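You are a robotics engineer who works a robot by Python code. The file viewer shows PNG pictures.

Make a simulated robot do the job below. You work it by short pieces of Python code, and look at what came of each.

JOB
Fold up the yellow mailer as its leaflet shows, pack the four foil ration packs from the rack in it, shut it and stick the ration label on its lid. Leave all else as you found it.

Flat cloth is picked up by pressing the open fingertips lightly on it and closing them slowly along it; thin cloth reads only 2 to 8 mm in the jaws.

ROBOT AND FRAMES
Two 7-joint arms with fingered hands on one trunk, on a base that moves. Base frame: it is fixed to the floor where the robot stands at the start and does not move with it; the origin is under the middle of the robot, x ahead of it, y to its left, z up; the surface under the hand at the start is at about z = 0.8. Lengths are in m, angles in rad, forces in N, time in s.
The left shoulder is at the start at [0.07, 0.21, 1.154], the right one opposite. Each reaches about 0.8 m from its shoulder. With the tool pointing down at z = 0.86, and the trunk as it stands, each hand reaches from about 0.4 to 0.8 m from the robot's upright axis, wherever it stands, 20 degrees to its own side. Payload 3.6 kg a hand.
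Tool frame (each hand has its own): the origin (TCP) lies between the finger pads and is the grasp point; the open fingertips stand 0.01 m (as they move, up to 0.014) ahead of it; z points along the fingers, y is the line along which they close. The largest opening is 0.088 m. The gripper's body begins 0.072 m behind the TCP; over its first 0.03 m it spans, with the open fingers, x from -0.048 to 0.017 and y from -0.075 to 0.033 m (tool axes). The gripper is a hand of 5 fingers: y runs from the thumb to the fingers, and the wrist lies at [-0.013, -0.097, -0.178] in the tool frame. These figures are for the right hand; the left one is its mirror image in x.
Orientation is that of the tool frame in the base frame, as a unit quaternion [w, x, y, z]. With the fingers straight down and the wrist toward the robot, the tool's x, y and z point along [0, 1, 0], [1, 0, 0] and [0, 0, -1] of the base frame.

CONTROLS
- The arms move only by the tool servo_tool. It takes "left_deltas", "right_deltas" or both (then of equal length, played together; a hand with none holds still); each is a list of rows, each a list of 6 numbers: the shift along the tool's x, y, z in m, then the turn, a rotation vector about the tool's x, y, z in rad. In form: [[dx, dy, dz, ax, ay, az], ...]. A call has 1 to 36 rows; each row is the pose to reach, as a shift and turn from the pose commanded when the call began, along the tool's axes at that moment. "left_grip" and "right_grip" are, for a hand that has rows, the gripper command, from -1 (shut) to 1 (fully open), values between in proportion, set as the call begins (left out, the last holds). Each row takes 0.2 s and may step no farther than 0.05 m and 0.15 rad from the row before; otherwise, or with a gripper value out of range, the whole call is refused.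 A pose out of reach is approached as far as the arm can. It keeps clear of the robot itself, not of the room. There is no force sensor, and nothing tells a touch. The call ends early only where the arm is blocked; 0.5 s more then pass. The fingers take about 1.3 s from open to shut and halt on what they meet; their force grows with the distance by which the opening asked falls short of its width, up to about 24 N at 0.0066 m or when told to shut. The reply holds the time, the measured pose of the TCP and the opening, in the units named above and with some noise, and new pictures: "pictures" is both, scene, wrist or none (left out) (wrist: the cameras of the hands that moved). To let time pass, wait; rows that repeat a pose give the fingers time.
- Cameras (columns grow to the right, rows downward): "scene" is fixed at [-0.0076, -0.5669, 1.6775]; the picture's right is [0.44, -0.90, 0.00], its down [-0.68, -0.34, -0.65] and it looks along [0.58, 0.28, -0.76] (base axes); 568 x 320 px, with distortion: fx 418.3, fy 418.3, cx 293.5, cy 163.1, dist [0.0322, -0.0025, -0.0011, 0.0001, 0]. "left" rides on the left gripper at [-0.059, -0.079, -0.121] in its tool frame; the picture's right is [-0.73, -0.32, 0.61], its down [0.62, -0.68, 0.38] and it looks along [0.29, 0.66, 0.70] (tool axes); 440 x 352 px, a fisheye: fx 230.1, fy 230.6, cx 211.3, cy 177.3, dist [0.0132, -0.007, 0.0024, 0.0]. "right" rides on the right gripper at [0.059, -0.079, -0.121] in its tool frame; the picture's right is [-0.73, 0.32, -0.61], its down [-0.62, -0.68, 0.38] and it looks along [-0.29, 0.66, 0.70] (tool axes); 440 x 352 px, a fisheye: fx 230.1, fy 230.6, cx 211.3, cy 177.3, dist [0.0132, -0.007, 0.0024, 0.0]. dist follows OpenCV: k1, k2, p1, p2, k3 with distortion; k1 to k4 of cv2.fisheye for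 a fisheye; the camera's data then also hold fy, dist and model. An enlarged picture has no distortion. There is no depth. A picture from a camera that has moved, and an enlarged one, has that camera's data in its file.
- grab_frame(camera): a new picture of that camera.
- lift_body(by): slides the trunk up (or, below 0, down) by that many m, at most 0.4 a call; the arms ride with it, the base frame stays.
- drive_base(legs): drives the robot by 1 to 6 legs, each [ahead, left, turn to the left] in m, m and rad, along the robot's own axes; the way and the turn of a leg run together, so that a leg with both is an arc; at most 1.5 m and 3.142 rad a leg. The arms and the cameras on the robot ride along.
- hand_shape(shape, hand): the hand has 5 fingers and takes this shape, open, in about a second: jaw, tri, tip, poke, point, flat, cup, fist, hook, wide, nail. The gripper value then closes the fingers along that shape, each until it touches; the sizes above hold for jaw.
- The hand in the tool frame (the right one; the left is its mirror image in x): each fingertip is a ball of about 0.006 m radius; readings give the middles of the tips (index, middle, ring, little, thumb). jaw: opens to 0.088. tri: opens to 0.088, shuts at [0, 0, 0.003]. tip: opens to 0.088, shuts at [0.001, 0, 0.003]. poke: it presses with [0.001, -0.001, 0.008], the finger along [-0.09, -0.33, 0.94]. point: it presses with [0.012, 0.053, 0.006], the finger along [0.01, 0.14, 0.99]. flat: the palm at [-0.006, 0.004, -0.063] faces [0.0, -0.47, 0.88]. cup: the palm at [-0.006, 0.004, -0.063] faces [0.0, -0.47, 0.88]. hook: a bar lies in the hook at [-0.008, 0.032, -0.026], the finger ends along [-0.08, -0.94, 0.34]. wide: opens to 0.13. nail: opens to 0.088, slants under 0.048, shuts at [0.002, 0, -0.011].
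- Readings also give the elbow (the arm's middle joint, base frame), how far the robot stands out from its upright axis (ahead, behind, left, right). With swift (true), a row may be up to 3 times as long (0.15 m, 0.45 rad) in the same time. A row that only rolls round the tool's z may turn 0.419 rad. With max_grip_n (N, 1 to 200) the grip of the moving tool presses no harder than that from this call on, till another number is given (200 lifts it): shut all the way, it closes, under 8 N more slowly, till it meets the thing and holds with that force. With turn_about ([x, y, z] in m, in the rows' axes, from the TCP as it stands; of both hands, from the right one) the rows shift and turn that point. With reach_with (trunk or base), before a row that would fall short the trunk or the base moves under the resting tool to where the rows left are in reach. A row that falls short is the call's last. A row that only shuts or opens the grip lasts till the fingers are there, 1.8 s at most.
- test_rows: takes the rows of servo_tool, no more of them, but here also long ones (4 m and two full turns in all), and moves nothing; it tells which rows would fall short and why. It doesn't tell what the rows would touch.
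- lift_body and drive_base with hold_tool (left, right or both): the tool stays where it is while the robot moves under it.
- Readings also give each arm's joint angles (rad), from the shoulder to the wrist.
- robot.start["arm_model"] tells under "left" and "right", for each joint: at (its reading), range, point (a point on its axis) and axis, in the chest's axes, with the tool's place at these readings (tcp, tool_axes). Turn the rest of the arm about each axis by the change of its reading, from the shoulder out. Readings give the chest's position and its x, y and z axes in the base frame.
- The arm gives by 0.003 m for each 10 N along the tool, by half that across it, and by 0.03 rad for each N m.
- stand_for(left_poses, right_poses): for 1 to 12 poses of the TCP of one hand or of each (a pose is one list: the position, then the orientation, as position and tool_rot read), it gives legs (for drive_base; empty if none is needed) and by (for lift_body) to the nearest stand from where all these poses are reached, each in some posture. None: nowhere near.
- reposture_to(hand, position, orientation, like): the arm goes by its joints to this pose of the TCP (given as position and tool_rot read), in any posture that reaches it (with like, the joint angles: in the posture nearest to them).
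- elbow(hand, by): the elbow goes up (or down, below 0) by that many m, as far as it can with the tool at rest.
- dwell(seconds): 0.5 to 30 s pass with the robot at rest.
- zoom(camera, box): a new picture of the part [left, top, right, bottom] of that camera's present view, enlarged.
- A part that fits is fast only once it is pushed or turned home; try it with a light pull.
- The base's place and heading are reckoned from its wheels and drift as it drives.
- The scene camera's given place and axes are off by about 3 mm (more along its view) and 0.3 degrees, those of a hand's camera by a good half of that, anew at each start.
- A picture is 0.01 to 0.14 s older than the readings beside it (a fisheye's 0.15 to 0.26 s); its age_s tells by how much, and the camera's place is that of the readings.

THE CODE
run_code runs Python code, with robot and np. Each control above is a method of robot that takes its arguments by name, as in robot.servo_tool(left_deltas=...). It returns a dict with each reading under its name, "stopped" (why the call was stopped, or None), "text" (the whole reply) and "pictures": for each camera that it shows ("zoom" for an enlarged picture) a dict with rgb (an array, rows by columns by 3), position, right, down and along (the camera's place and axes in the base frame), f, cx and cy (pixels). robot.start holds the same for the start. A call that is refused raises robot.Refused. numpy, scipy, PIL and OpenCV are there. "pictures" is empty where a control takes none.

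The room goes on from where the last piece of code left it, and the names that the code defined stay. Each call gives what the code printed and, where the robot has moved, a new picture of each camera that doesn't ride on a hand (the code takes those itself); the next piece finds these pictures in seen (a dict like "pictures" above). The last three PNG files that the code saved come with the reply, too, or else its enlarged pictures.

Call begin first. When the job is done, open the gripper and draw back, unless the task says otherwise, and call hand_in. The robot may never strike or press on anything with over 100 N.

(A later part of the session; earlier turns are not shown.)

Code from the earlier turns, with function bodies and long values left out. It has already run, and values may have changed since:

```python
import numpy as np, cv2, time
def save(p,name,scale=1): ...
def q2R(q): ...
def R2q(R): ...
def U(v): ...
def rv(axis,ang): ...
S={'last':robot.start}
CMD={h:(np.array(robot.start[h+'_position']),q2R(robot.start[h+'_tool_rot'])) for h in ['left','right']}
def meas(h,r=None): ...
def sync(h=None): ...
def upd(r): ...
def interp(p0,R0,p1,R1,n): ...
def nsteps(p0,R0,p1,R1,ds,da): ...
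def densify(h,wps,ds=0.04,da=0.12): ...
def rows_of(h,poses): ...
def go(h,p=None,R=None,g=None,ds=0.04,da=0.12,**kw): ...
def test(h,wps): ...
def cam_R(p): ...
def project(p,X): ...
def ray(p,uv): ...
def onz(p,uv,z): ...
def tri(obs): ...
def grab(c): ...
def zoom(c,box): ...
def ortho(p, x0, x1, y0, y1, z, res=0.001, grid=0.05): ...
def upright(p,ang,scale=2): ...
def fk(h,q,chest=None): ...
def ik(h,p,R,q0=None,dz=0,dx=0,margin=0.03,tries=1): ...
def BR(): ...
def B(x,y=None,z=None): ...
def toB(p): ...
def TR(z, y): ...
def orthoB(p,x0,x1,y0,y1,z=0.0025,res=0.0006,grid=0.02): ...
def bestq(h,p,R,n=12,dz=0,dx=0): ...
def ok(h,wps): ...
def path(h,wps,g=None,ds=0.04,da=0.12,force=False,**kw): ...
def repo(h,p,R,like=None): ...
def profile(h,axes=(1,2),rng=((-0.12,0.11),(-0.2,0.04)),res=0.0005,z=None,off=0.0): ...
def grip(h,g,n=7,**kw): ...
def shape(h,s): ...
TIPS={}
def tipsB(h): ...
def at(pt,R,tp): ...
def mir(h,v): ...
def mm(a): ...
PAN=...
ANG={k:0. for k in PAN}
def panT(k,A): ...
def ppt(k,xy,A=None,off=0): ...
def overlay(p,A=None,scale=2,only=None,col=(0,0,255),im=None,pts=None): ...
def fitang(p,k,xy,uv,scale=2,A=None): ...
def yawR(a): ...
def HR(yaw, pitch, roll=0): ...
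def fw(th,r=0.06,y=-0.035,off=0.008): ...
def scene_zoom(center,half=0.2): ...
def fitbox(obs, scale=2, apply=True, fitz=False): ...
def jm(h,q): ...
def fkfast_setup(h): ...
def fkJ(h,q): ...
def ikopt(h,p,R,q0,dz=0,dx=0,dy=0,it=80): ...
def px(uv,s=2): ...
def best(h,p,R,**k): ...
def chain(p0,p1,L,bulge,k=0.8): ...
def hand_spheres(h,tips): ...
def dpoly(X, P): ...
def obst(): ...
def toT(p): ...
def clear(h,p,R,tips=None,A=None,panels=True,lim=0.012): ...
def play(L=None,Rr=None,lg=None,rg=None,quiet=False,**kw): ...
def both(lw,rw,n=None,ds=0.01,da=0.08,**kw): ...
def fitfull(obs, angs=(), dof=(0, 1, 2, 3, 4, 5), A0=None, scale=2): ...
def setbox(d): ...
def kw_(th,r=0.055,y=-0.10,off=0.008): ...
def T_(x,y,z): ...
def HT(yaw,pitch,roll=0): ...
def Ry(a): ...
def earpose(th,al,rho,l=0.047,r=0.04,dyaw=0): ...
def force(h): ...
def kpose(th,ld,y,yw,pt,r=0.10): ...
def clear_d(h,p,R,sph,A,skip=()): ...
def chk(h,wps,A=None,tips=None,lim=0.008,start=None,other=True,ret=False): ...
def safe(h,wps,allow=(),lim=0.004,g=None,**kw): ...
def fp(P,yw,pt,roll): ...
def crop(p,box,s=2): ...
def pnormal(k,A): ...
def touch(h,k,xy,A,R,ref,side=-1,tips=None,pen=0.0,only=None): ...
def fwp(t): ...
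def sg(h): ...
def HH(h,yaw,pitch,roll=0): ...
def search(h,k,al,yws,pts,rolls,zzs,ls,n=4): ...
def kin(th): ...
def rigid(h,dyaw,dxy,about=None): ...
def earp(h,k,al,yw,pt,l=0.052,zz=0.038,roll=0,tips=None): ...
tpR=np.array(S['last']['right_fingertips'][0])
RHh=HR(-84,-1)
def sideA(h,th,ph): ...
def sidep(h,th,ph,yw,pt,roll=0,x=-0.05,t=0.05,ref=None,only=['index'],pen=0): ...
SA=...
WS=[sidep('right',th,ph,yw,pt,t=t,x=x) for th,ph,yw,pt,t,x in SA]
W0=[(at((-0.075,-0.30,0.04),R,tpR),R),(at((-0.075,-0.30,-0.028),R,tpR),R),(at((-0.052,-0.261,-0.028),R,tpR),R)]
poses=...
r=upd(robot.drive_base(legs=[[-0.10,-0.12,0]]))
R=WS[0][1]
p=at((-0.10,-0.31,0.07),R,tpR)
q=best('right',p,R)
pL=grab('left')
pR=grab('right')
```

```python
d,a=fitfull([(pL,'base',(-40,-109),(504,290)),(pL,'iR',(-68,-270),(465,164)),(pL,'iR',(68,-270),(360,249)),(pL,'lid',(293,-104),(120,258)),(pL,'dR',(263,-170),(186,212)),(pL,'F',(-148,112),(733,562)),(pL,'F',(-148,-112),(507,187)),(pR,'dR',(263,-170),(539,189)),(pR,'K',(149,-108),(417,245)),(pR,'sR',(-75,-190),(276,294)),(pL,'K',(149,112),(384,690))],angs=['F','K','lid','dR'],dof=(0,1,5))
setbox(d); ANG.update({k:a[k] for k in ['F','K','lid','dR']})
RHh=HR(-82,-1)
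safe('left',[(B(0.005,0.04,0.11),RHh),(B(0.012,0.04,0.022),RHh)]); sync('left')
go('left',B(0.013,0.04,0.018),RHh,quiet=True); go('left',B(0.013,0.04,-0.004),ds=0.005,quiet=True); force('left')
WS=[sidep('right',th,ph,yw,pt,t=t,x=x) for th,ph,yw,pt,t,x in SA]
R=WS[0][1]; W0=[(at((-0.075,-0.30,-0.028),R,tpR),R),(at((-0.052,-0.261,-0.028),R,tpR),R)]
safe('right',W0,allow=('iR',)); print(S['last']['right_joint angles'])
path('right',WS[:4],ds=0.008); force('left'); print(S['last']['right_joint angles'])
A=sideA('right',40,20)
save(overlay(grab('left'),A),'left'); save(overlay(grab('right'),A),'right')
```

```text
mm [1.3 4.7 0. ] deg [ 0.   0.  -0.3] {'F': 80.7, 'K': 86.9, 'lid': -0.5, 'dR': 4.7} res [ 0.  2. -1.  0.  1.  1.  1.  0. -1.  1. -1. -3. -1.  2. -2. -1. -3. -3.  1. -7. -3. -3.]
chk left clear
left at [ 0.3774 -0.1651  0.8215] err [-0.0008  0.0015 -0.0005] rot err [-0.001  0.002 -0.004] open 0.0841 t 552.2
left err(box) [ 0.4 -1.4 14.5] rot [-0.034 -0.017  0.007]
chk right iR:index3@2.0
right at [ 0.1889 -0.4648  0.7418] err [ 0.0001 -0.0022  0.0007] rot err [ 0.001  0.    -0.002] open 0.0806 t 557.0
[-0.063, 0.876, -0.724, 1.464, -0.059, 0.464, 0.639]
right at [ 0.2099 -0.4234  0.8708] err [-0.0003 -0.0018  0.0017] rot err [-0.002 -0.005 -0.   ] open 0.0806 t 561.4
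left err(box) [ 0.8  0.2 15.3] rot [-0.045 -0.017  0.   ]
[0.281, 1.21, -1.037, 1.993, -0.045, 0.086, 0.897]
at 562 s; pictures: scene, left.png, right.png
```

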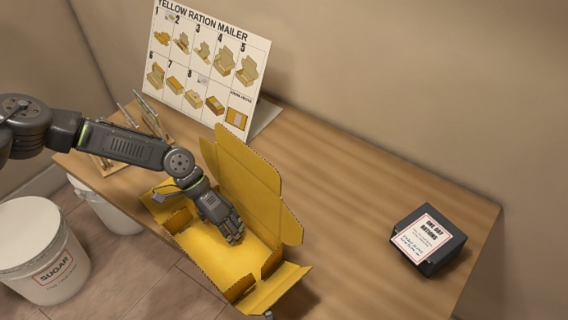

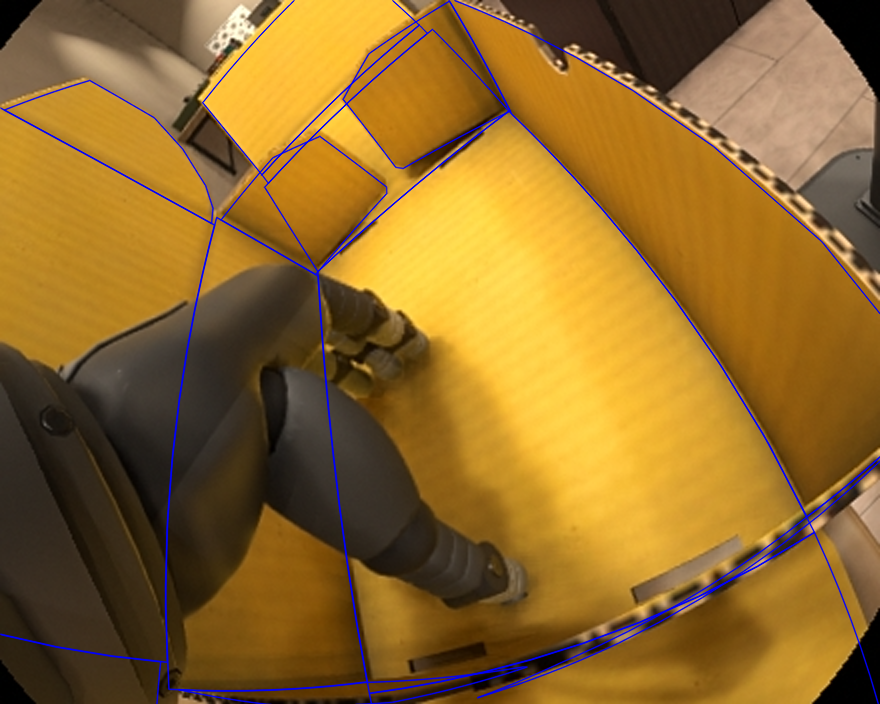

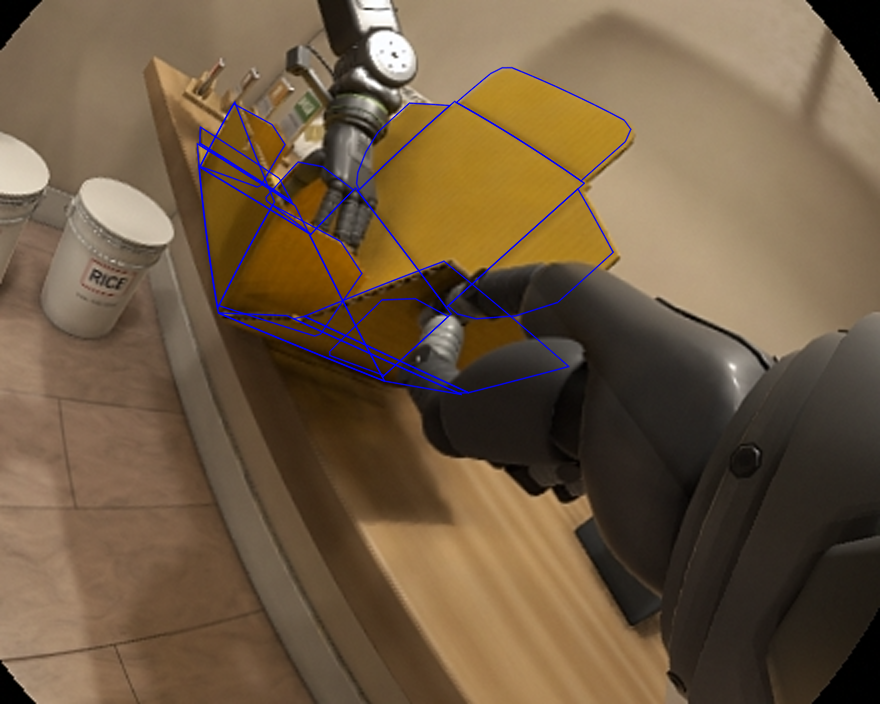

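```python
path('right',WS[4:7],ds=0.007); force('right')
A=sideA('right',85,30); A.update(eKR=88,eFR=88)
save(overlay(grab('left'),A),'left'); save(overlay(grab('right'),A),'right')
save(overlay(scene_zoom(B(0,-0.1,0.07),0.17),A),'z1')
```

```text
right at [ 0.2585 -0.3355  0.9123] err [-0.0018  0.0002 -0.0007] rot err [-0.001 -0.005 -0.003] open 0.0806 t 568.5
right err(box) [-1.8 -0.4 -0.7] rot [ 0.001 -0.006 -0.003]
at 569 s; pictures: scene, left.png, right.png, z1.png
```

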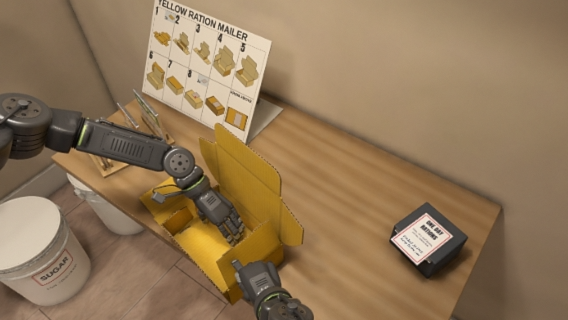

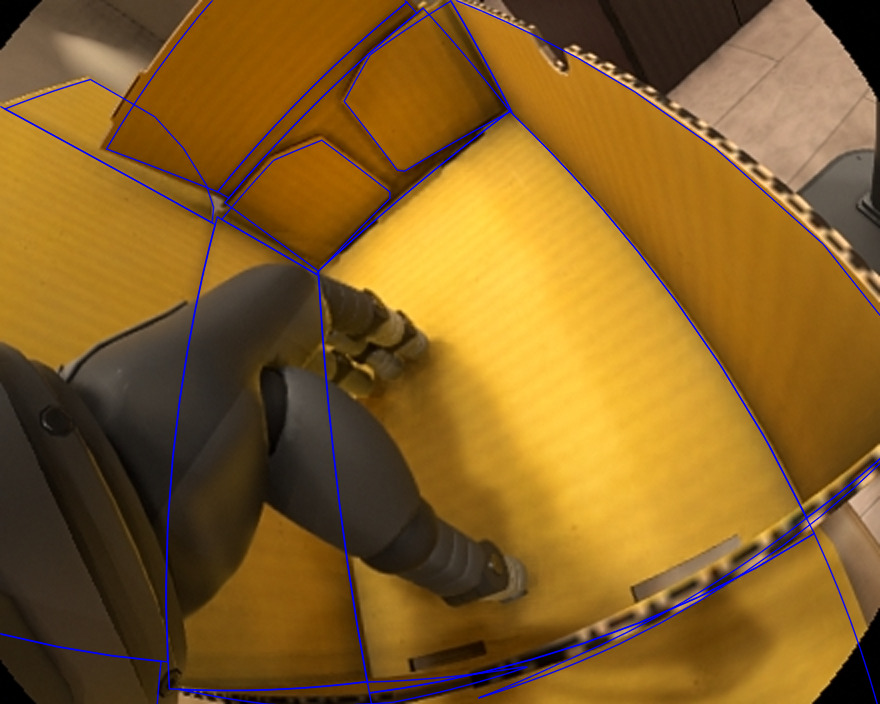

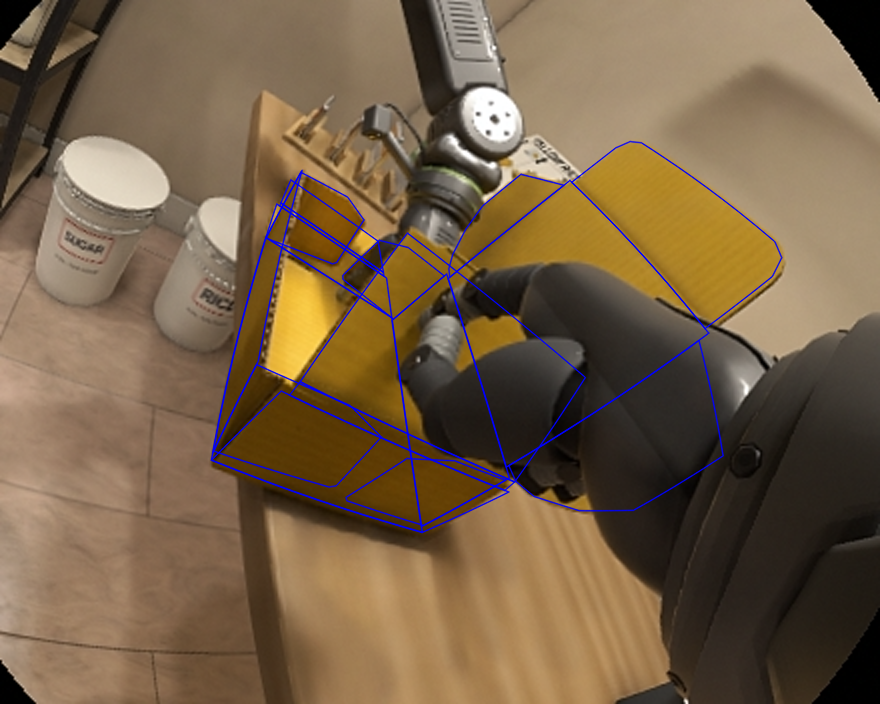

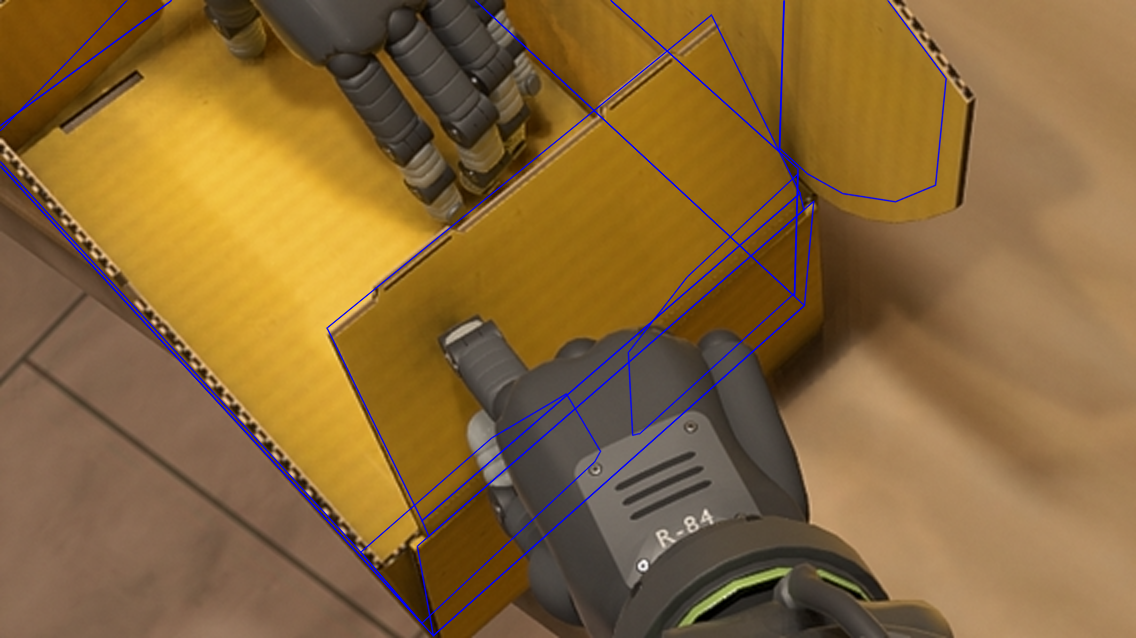

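```python
ANG.update(eKR=89,eFR=89)
path('right',WS[7:10],ds=0.006); force('right')
A=sideA('right',90,95); save(overlay(grab('left'),A),'z1')
path('right',WS[10:],ds=0.006); force('right'); force('left')
A=sideA('right',88,112); pL=grab('left'); pR=grab('right')
save(overlay(pL,A),'left'); save(overlay(pR,A),'right')
```

```text
right at [ 0.2832 -0.2958  0.8809] err [-0.0006  0.0014  0.0018] rot err [-0.002 -0.006  0.001] open 0.0001 t 572.0
right err(box) [-1.   1.2  1.8] rot [ 0.    -0.007  0.001]
right at [ 0.2824 -0.2997  0.8716] err [-0.0003  0.0004  0.0018] rot err [ 0.003 -0.003  0.001] open 0.0001 t 573.0
right err(box) [-0.4  0.3  1.8] rot [ 0.004 -0.002  0.001]
left err(box) [ 0.9  0.5 15. ] rot [-0.041 -0.016  0.003]
at 573 s; pictures: scene, z1.png, left.png, right.png
```

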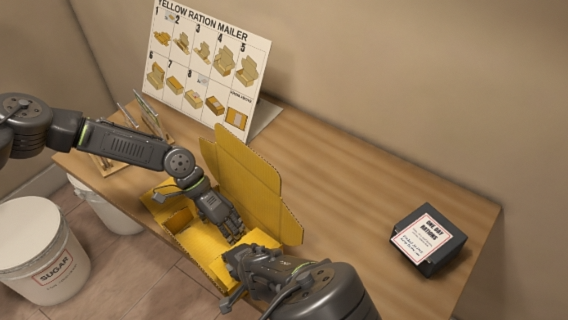

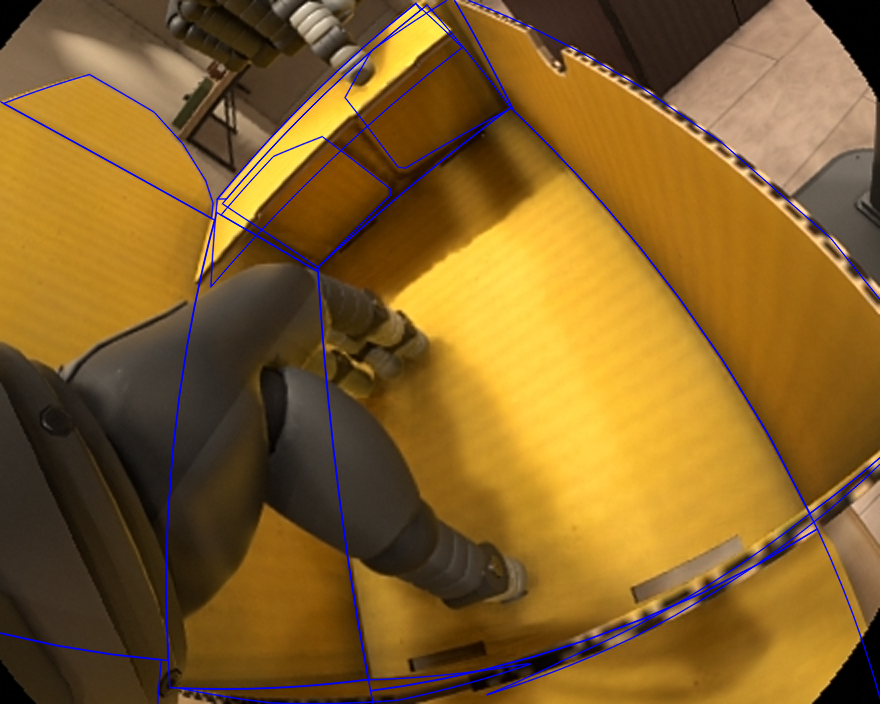

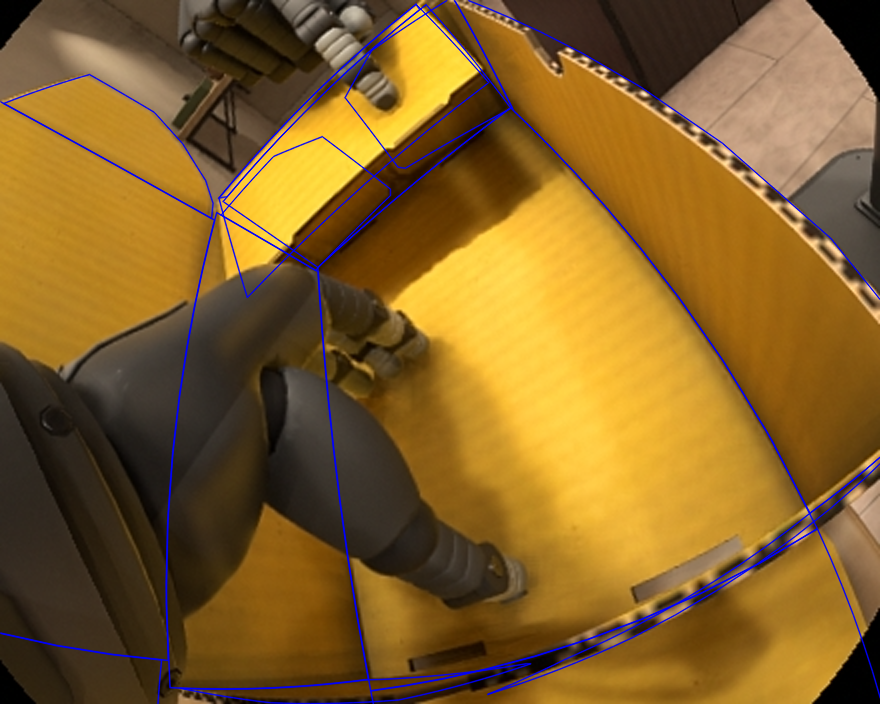

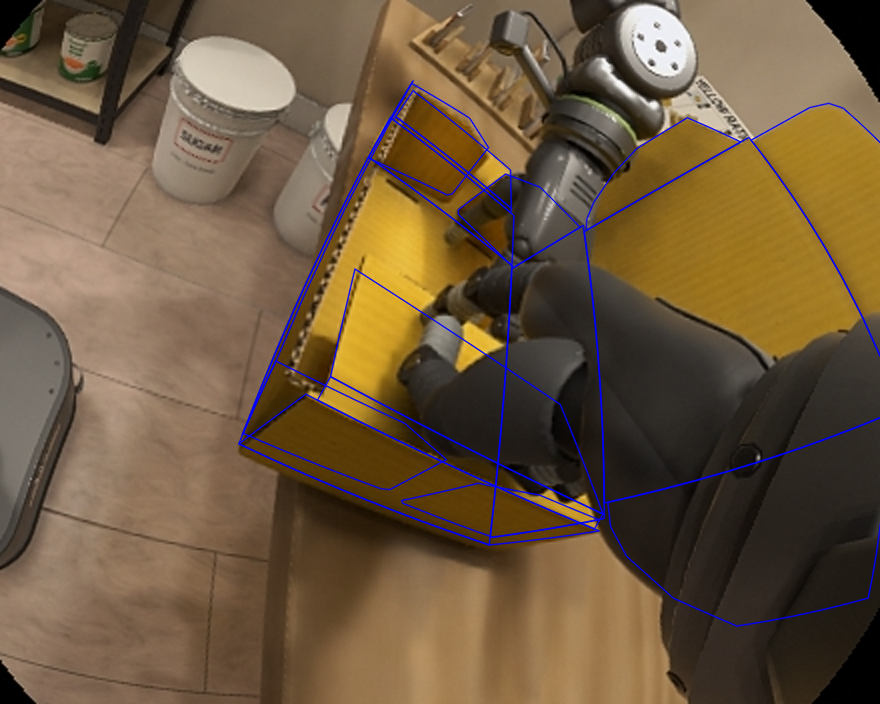

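```python
upd(robot.dwell(seconds=3))
back=[(90,95,78,5),(85,75,78,8),(72,60,78,12),(58,48,78,15),(45,40,78,15)]
path('right',[sidep('right',th,ph,yw,pt,x=-0.035) for th,ph,yw,pt in back],ds=0.01)
go('right',CMD['right'][0]+B(0,-0.04,0.0)-B(0,0,0),quiet=True)
shape('right','jaw'); grip('right',0.6,n=4,quiet=True)
pL=grab('left'); pR=grab('right'); A=sideA('right',58,60); A.update(F=84)
save(overlay(pL,A),'left'); save(overlay(pR,A),'right')
```

```text
right at [ 0.2466 -0.4123  0.8976] err [0.0013 0.0005 0.0006] rot err [-0.004 -0.001  0.001] open 0.0001 t 580.8
at 585 s; pictures: scene, left.png, right.png
```

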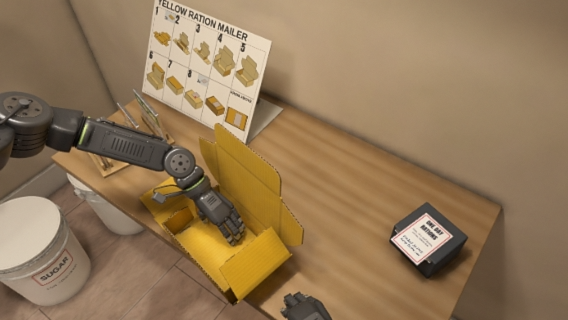

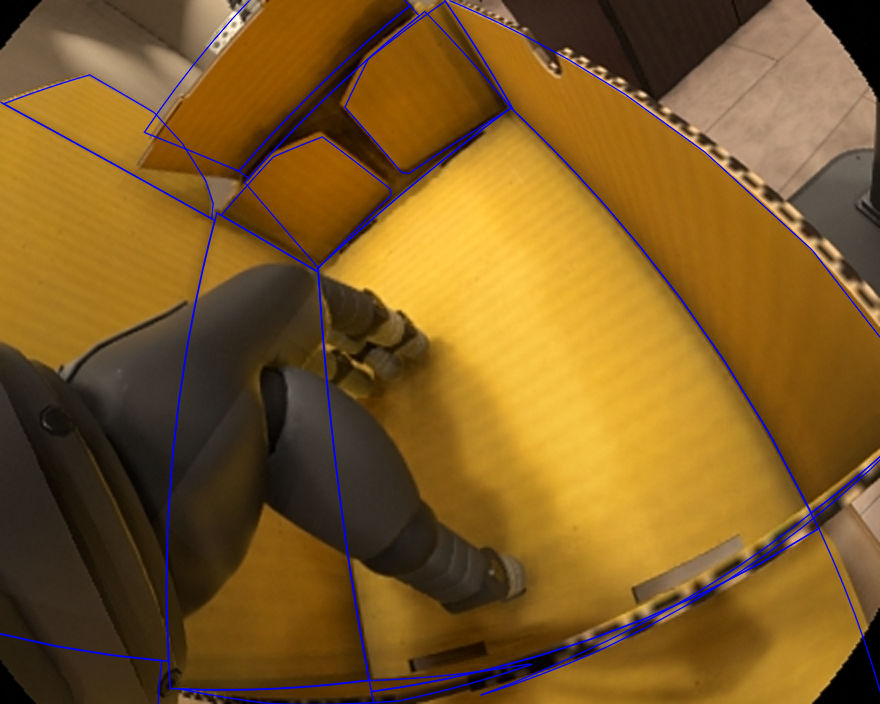

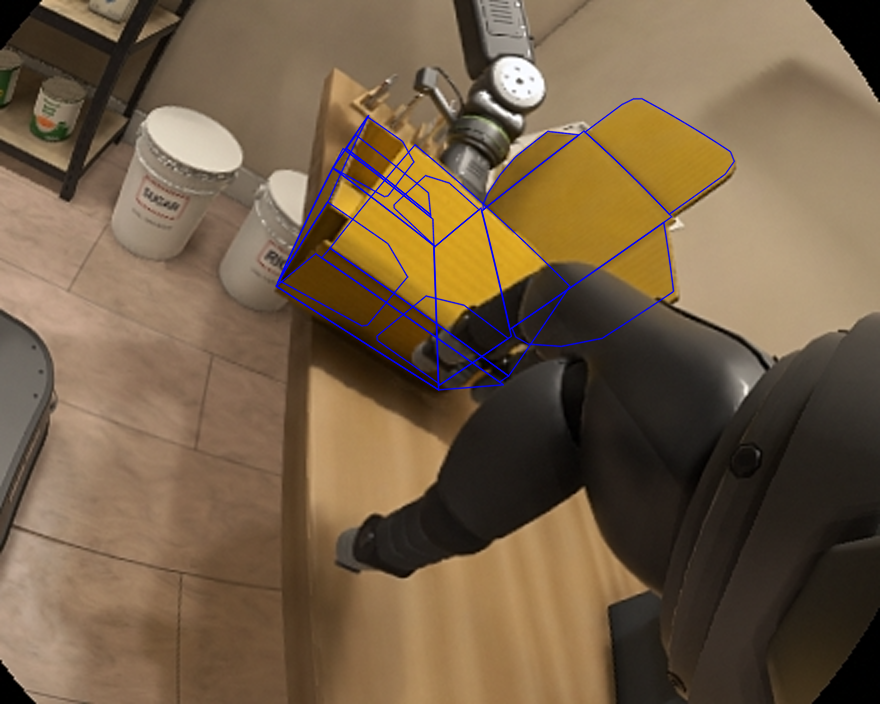

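```python
ANG.update(F=84,**sideA('right',62,72))
JG=[-1,-0.3,1]; JT=np.array([[[0.005,0.006,0.003],[-0.009,0.006,0.003],[-0.023,0.006,0],[-0.036,0.008,-0.01],[0,-0.007,0.003]],mir('right',TIPS['jaw',-0.3]),[[0.005,0.049,0.002],[-0.009,0.05,0.003],[-0.023,0.05,0],[-0.036,0.048,-0.016],[0,-0.05,0.001]]])
def jawtips(h,g):
    t=np.array([[np.interp(g,JG,JT[:,i,j]) for j in range(3)] for i in range(5)]); return t if h=='right' else mir('right',t)
def jaw1(h,th,ph,pt,g,yw=88,t=0.05,x=0.0):
    n='R' if h=='right' else 'L'; tp=jawtips(h,g)
    return touch(h,'i'+n,[x,sg(h)*(0.198+t)],sideA(h,th,ph),HH(h,yw,pt),tp[1],tips=tp,only=['index','middle','ring'])
def jaw2(h,ph,zt,t=0.05,th=90,yw=90,x=-0.009,ut=0.0085):
    n='R' if h=='right' else 'L'; s=sg(h)
    f=ppt('i'+n,[0,s*(0.198+t)],{**ANG,**sideA(h,th,ph)},-0.008); tb=np.array([0,s*(0.1165+ut),zt])
    v=f-tb; D=np.hypot(v[1],v[2]); pt=np.degrees(np.arctan2(v[2],abs(v[1])))
    gs=np.linspace(-1,1,201); Ds=[np.linalg.norm((jawtips(h,g)[1]-jawtips(h,g)[4])[1:]) for g in gs]; g=float(np.interp(D,Ds,gs))
    R=HH(h,yw,pt-1); tb[0]=x
    return at(tb,R,jawtips(h,g)[4]),R,g,pt
J1=[(50,68,30),(62,72,30),(74,78,30),(85,85,30),(90,95,28)]
for th,ph,pt in J1:
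    p,R=jaw1('right',th,ph,pt,0.6); print(th,ph,clear('right',p,R,jawtips('right',0.6),A=sideA('right',th,ph),lim=0.015),best('right',p,R)[1:3])
J2=[(105,0.042),(118,0.038),(131,0.035),(144,0.032),(156,0.030),(168,0.028),(180,0.028)]
for ph,zt in J2:
    p,R,g,pt=jaw2('right',ph,zt); print(ph,round(g,2),round(pt),toB(p),clear('right',p,R,jawtips('right',g),A=sideA('right',90,ph),lim=0.012),best('right',p,R)[1:3])
```

```text
50 68 iR:middle0 (np.float64(7.850462293418876e-17), np.float64(0.78085331973268))
62 72 iR:middle0 (np.float64(2.237726045655905e-16), np.float64(0.8334375579397725))
74 78 iR:middle0 (np.float64(7.376145397762941e-17), np.float64(0.8467346850507684))
85 85 sR:thumb13 iR:index0 (np.float64(6.349846225851617e-16), np.float64(0.8833679682530103))
90 95 eFR:thumb12 sR:thumb9 iR:index0 (np.float64(1.1698777571738765e-16), np.float64(0.9178736699345911))
105 0.38 27 [-0.0089 -0.0927  0.06  ] eFR:thumb4 eKR:thumb12 sR:thumb0 iR:index-2 (np.float64(4.0540973828299174e-16), np.float64(0.8907809494273718))
118 0.27 22 [-0.0088 -0.0935  0.0522] eFR:thumb4 eKR:thumb12 sR:thumb0 iR:index-2 (np.float64(2.8609792490763985e-16), np.float64(0.7868473473767861))
131 0.11 16 [-0.0088 -0.0956  0.0455] eFR:thumb4 eKR:thumb12 sR:thumb0 iR:index-1 (np.float64(4.2298805164398465e-16), np.float64(0.7630548426769151))
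144 -0.08 11 [-0.0088 -0.0988  0.0395] eFR:thumb4 eKR:thumb11 sR:thumb0 rR:thumb12 iR:index-1 (np.float64(4.62790932147566e-16), np.float64(0.7559175994937994))
156 -0.28 6 [-0.0087 -0.1025  0.0351] eFR:thumb4 eKR:thumb11 sR:thumb0 rR:thumb10 iR:index-1 (np.float64(3.7263863056628965e-16), np.float64(0.7673003102445873))
168 -0.5 2 [-0.0088 -0.107   0.0313] eFR:thumb4 eKR:thumb11 sR:thumb0 rR:thumb8 iR:index0 (np.float64(1.1123893155135927e-16), np.float64(0.7315609167978465))
180 -0.73 -6 [-0.0089 -0.1118  0.0295] eFR:thumb4 eKR:ring5 sR:thumb0 rR:thumb4 iR:index0 (np.float64(2.2473876566261383e-16), np.float64(0.6503664232429656))
at 585 s; pictures: none, as the robot has not moved
```

```python
sync('right')
W1=[jaw1('right',th,ph,pt,0.6) for th,ph,pt in J1]
safe('right',W1[:1]); path('right',W1[1:],ds=0.007)
def roll_steps(h,J,**k):
    for ph,zt in J:
        p,R,g,pt=jaw2(h,ph,zt,**k)
        path(h,[(p,R)],ds=0.005,quiet=True); grip(h,g,n=2,quiet=True,max_grip_n=20)
        print(ph,round(g,2),S['last'][h+'_opening'],tipsB(h)[[1,4]].ravel()); force(h)
roll_steps('right',J2[:4])
pL=grab('left'); pR=grab('right'); A=sideA('right',90,144)
save(overlay(pL,A),'left'); save(overlay(pR,A),'right')
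```

```text
chk right clear
right at [ 0.2855 -0.3744  0.8962] err [ 0.0012 -0.0024  0.0001] rot err [ 0.004  0.002 -0.003] open 0.0727 t 585.9
right at [ 0.3113 -0.2907  0.8695] err [-0.0013 -0.0012  0.0018] rot err [ 0.002 -0.004 -0.005] open 0.0714 t 590.3
105 0.38 0.0636 [ 0.0013 -0.0602  0.0751 -0.0081 -0.1258  0.0427]
right err(box) [ 1.2 -2.4  2.5] rot [ 0.009  0.    -0.004]
118 0.27 0.055 [ 0.0007 -0.0636  0.0628 -0.0079 -0.1271  0.039 ]
right err(box) [ 0.9 -2.6  1.9] rot [ 0.004 -0.003  0.001]
131 0.11 0.0505 [ 0.0016 -0.0656  0.0522 -0.0069 -0.1264  0.0357]
right err(box) [ 1.3 -0.3  1.9] rot [ 0.006 -0.002 -0.   ]
144 -0.08 0.037 [ 0.0004 -0.0765  0.0415 -0.008  -0.127   0.034 ]
right err(box) [ 0.4 -3.   0.8] rot [-0.    -0.001  0.002]
at 599 s; pictures: scene, left.png, right.png
```

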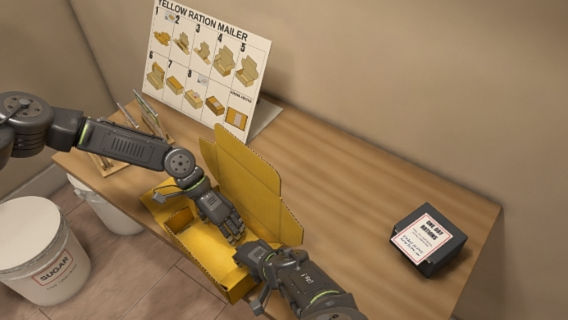

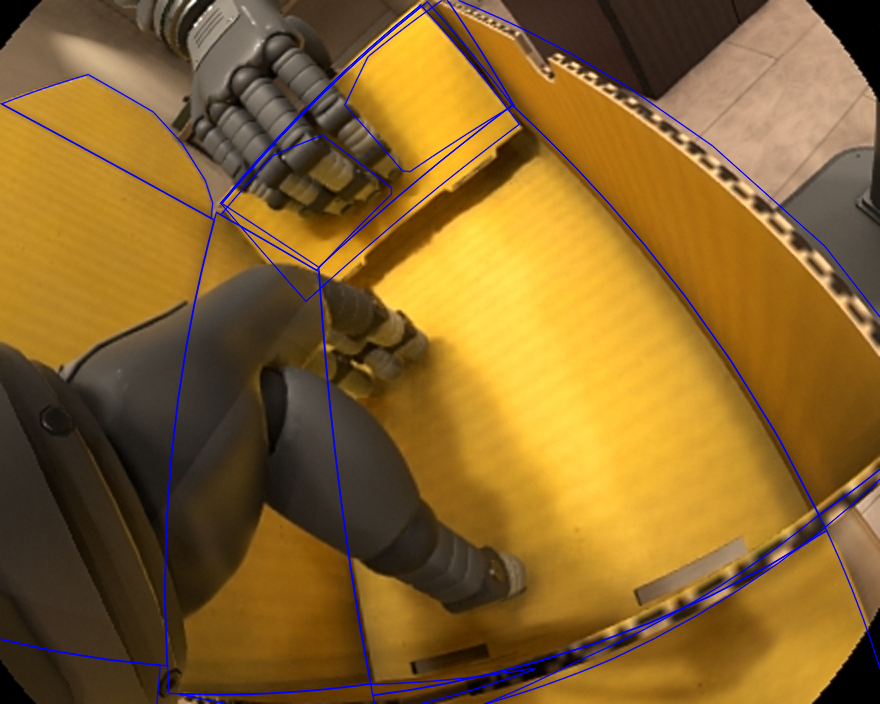

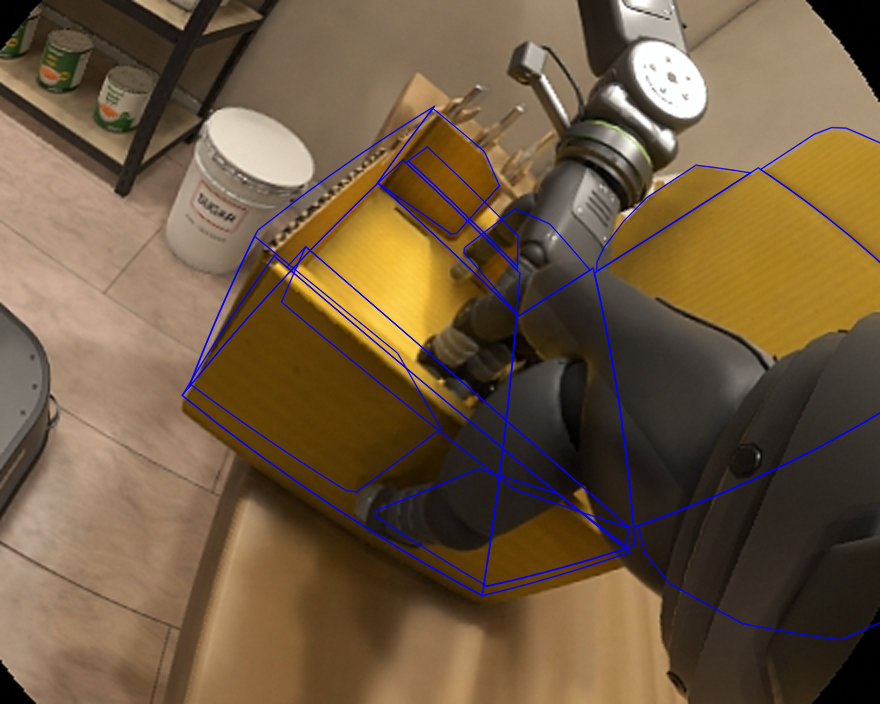

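```python
print('J1',J1); print('J2',J2); print('SA',SA)
print(ANG)
print(toB(meas('right')[0]), toB(meas('left')[0]))
for c in ['scene','left','right']:
    p=grab(c); save(p,c+'.png',2)
```

```text
J1 [(50, 68, 30), (62, 72, 30), (74, 78, 30), (85, 85, 30), (90, 95, 28)]
J2 [(105, 0.042), (118, 0.038), (131, 0.035), (144, 0.032), (156, 0.03), (168, 0.028), (180, 0.028)]
SA [(0, 0, 50, 35, 0.06, -0.05), (12, 6, 50, 35, 0.058, -0.05), (25, 14, 52, 33, 0.055, -0.05), (40, 20, 56, 30, 0.052, -0.048), (55, 24, 62, 27, 0.05, -0.045), (70, 27, 68, 24, 0.05, -0.042), (85, 30, 72, 20, 0.05, -0.04), (90, 45, 75, 15, 0.05, -0.038), (90, 70, 77, 10, 0.05, -0.036), (90, 95, 78, 5, 0.05, -0.035), (88, 112, 78, 0, 0.05, -0.035)]
{'base': 0.0, 'F': 84, 'K': np.float64(86.85870710560364), 'lid': np.float64(-0.5248538248352348), 'tuck': 0.0, 'eFL': 84, 'eKL': 85, 'dL': 0.0, 'sL': 0.0, 'rL': 0.0, 'iL': 0.0, 'eFR': 89, 'eKR': 89, 'dR': np.float64(4.668166970409271), 'sR': 62, 'rR': 36.0, 'iR': 36.0}
[-0.0084 -0.1018  0.0403] [0.0146 0.0398 0.0116]
at 599 s; pictures: scene.png.png, left.png.png, right.png.png
```

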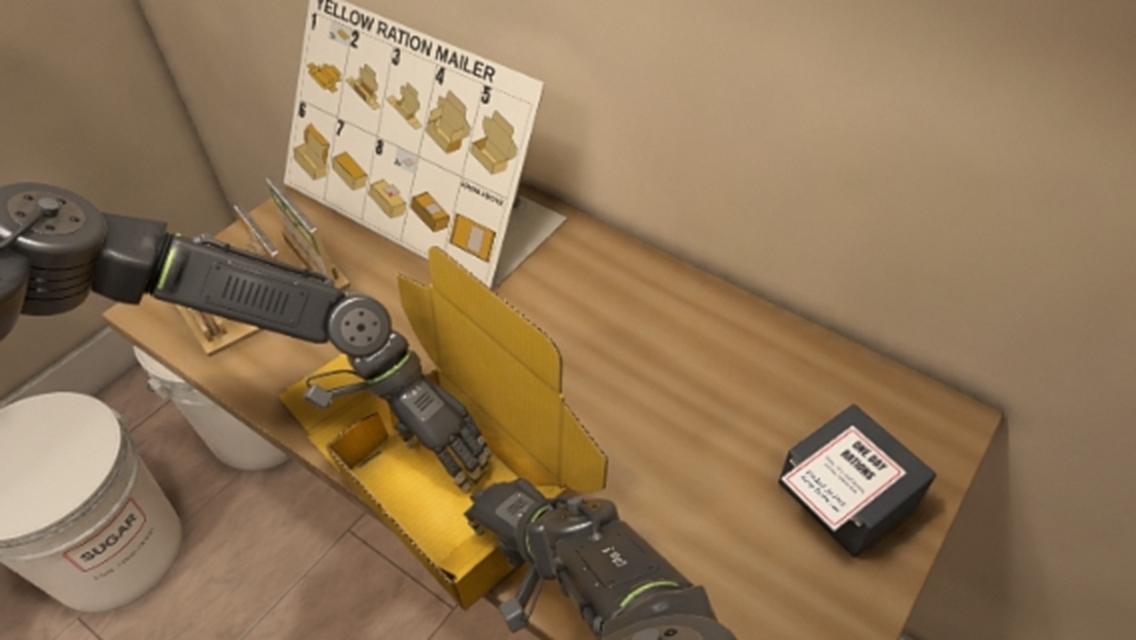

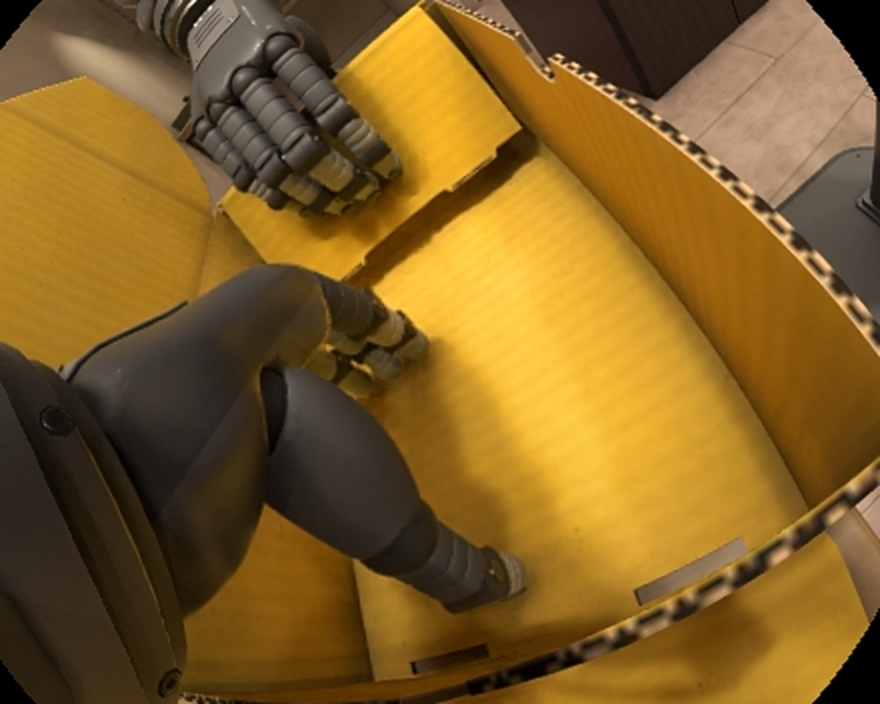

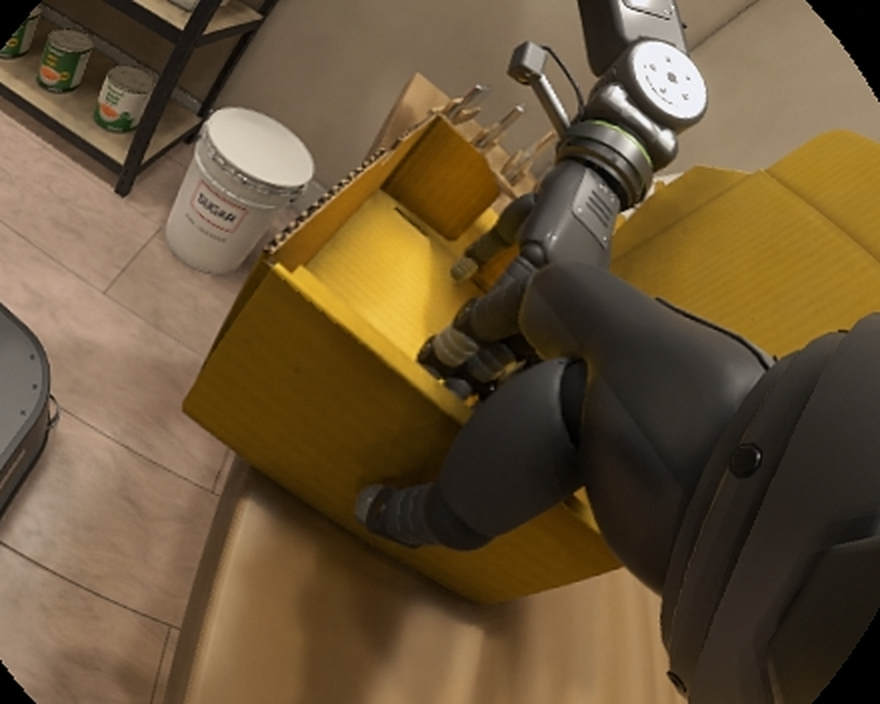

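```python
roll_steps('right',J2[4:6])
for c in ['left','right']:
    p=grab(c); save(p,c,2)
```

```text
156 -0.28 0.0297 [ 0.0011 -0.0846  0.0324 -0.0081 -0.1261  0.0301]
right err(box) [ 0.7 -3.8 -1.4] rot [0.003 0.001 0.001]
168 -0.5 0.023 [ 0.0014 -0.0912  0.0274 -0.0081 -0.1261  0.0271]
right err(box) [ 1.  -2.3 -1.4] rot [0.003 0.005 0.001]
at 604 s; pictures: scene, left.png, right.png
```

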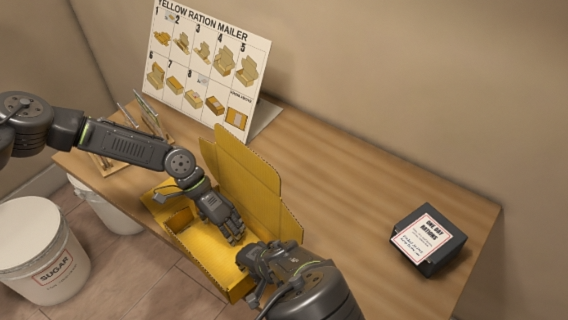

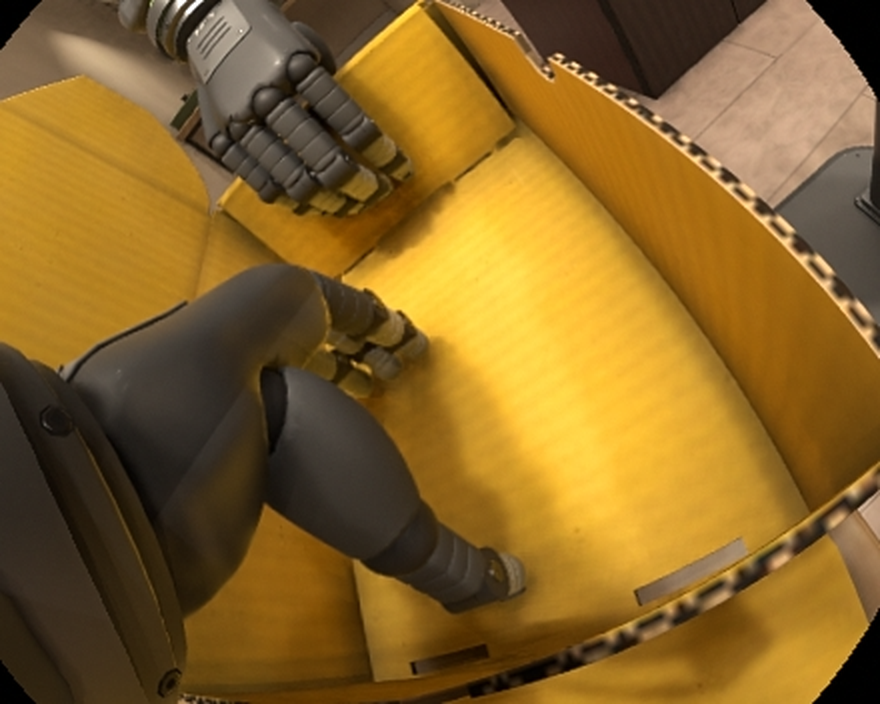

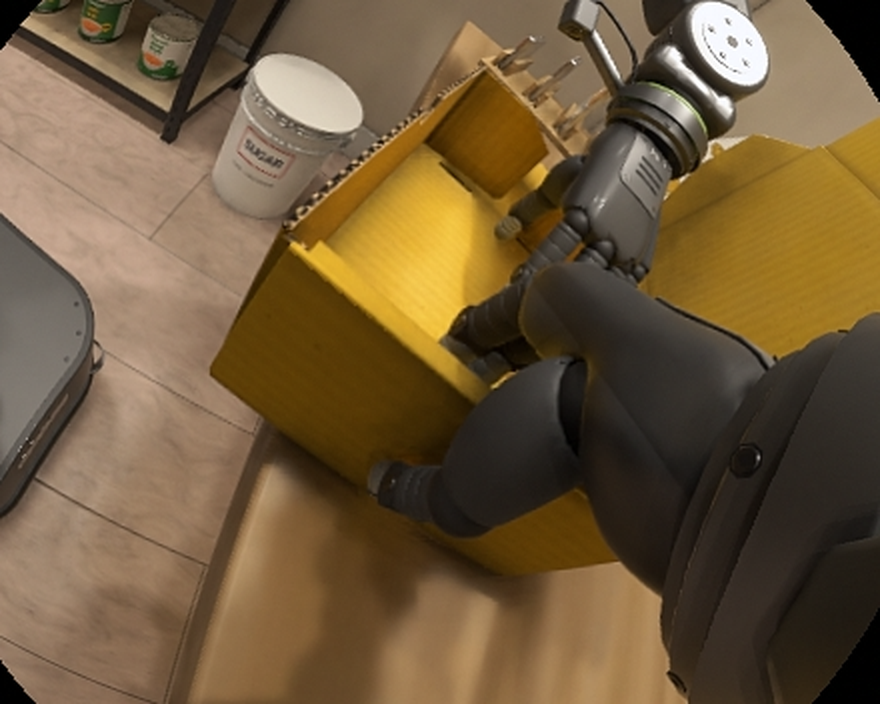

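```python
print(toB(CMD['right'][0]))
path('right',[(B(-0.009,-0.111,0.030),HR(90,0))],ds=0.004,quiet=True)
grip('right',-0.65,n=3,quiet=True,max_grip_n=24); print(S['last']['right_opening'],tipsB('right')[[1,4]].ravel()); force('right')
z=zoom('left',[140,30,290,150]); save(z,'z1')
grip('right',-1,n=6,quiet=True,max_grip_n=24); print(S['last']['right_opening'],tipsB('right')[[1,4]].ravel()); force('right')
z=zoom('left',[140,30,290,150]); save(z,'z2')
p=grab('right'); save(p,'right',2)
```

```text
[-0.0088 -0.107   0.0313]
0.0192 [-0.0001 -0.096   0.0271 -0.008  -0.126   0.028 ]
right err(box) [ 0.5 -1.9 -0. ] rot [0.006 0.001 0.003]
0.0159 [ 0.0005 -0.0993  0.028  -0.0082 -0.1252  0.0277]
right err(box) [ 0.7 -2.4 -0.4] rot [0.006 0.003 0.003]
at 608 s; pictures: scene, z1.png, z2.png, right.png
```

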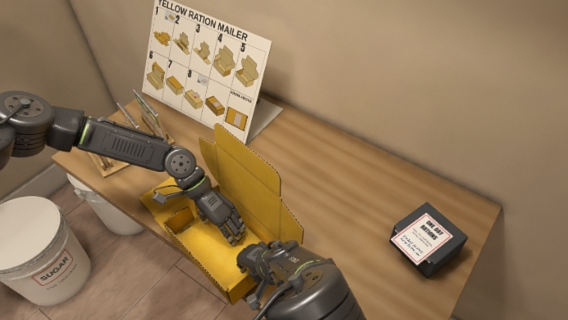

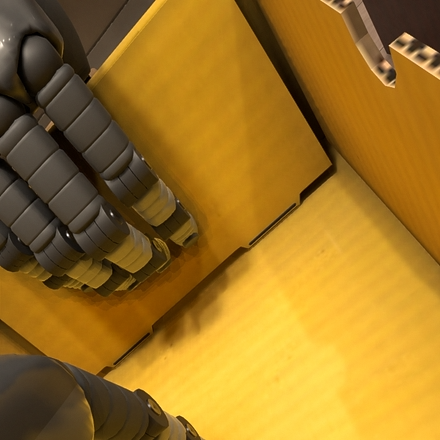

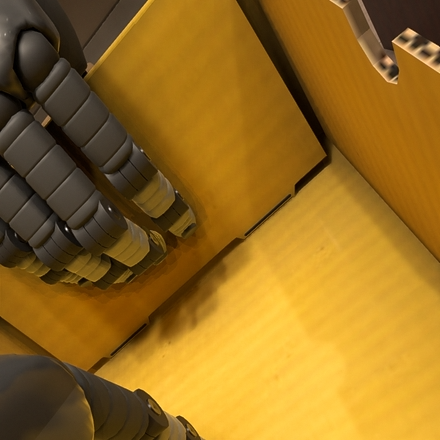

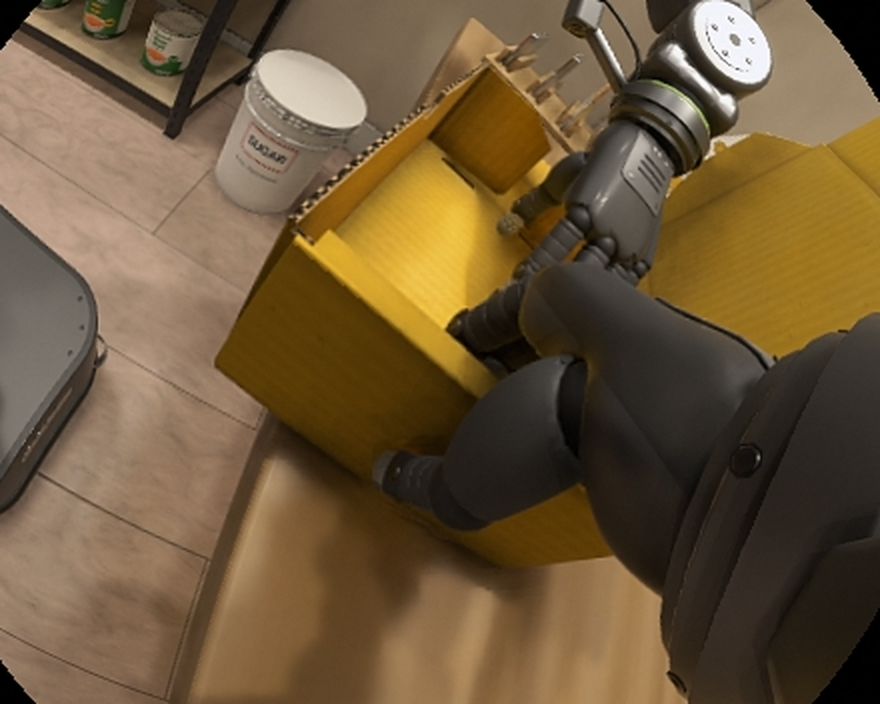

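```python
z=zoom('left',[210,65,265,120]); save(z,'z1',2)
z=zoom('left',[160,110,210,160]); save(z,'z2',2)
print(PAN['iR'][2], PAN['rR'][2], PAN['sR'][2])
```

```text
[[-0.071 -0.198]
 [-0.068 -0.27 ]
 [ 0.068 -0.27 ]
 [ 0.071 -0.198]] [[-0.071 -0.19 ]
 [-0.071 -0.198]
 [ 0.071 -0.198]
 [ 0.071 -0.19 ]] [[-0.075  -0.1165]
 [-0.075  -0.19  ]
 [ 0.075  -0.19  ]
 [ 0.075  -0.1165]]
at 610 s; pictures: z1.png, z2.png
```

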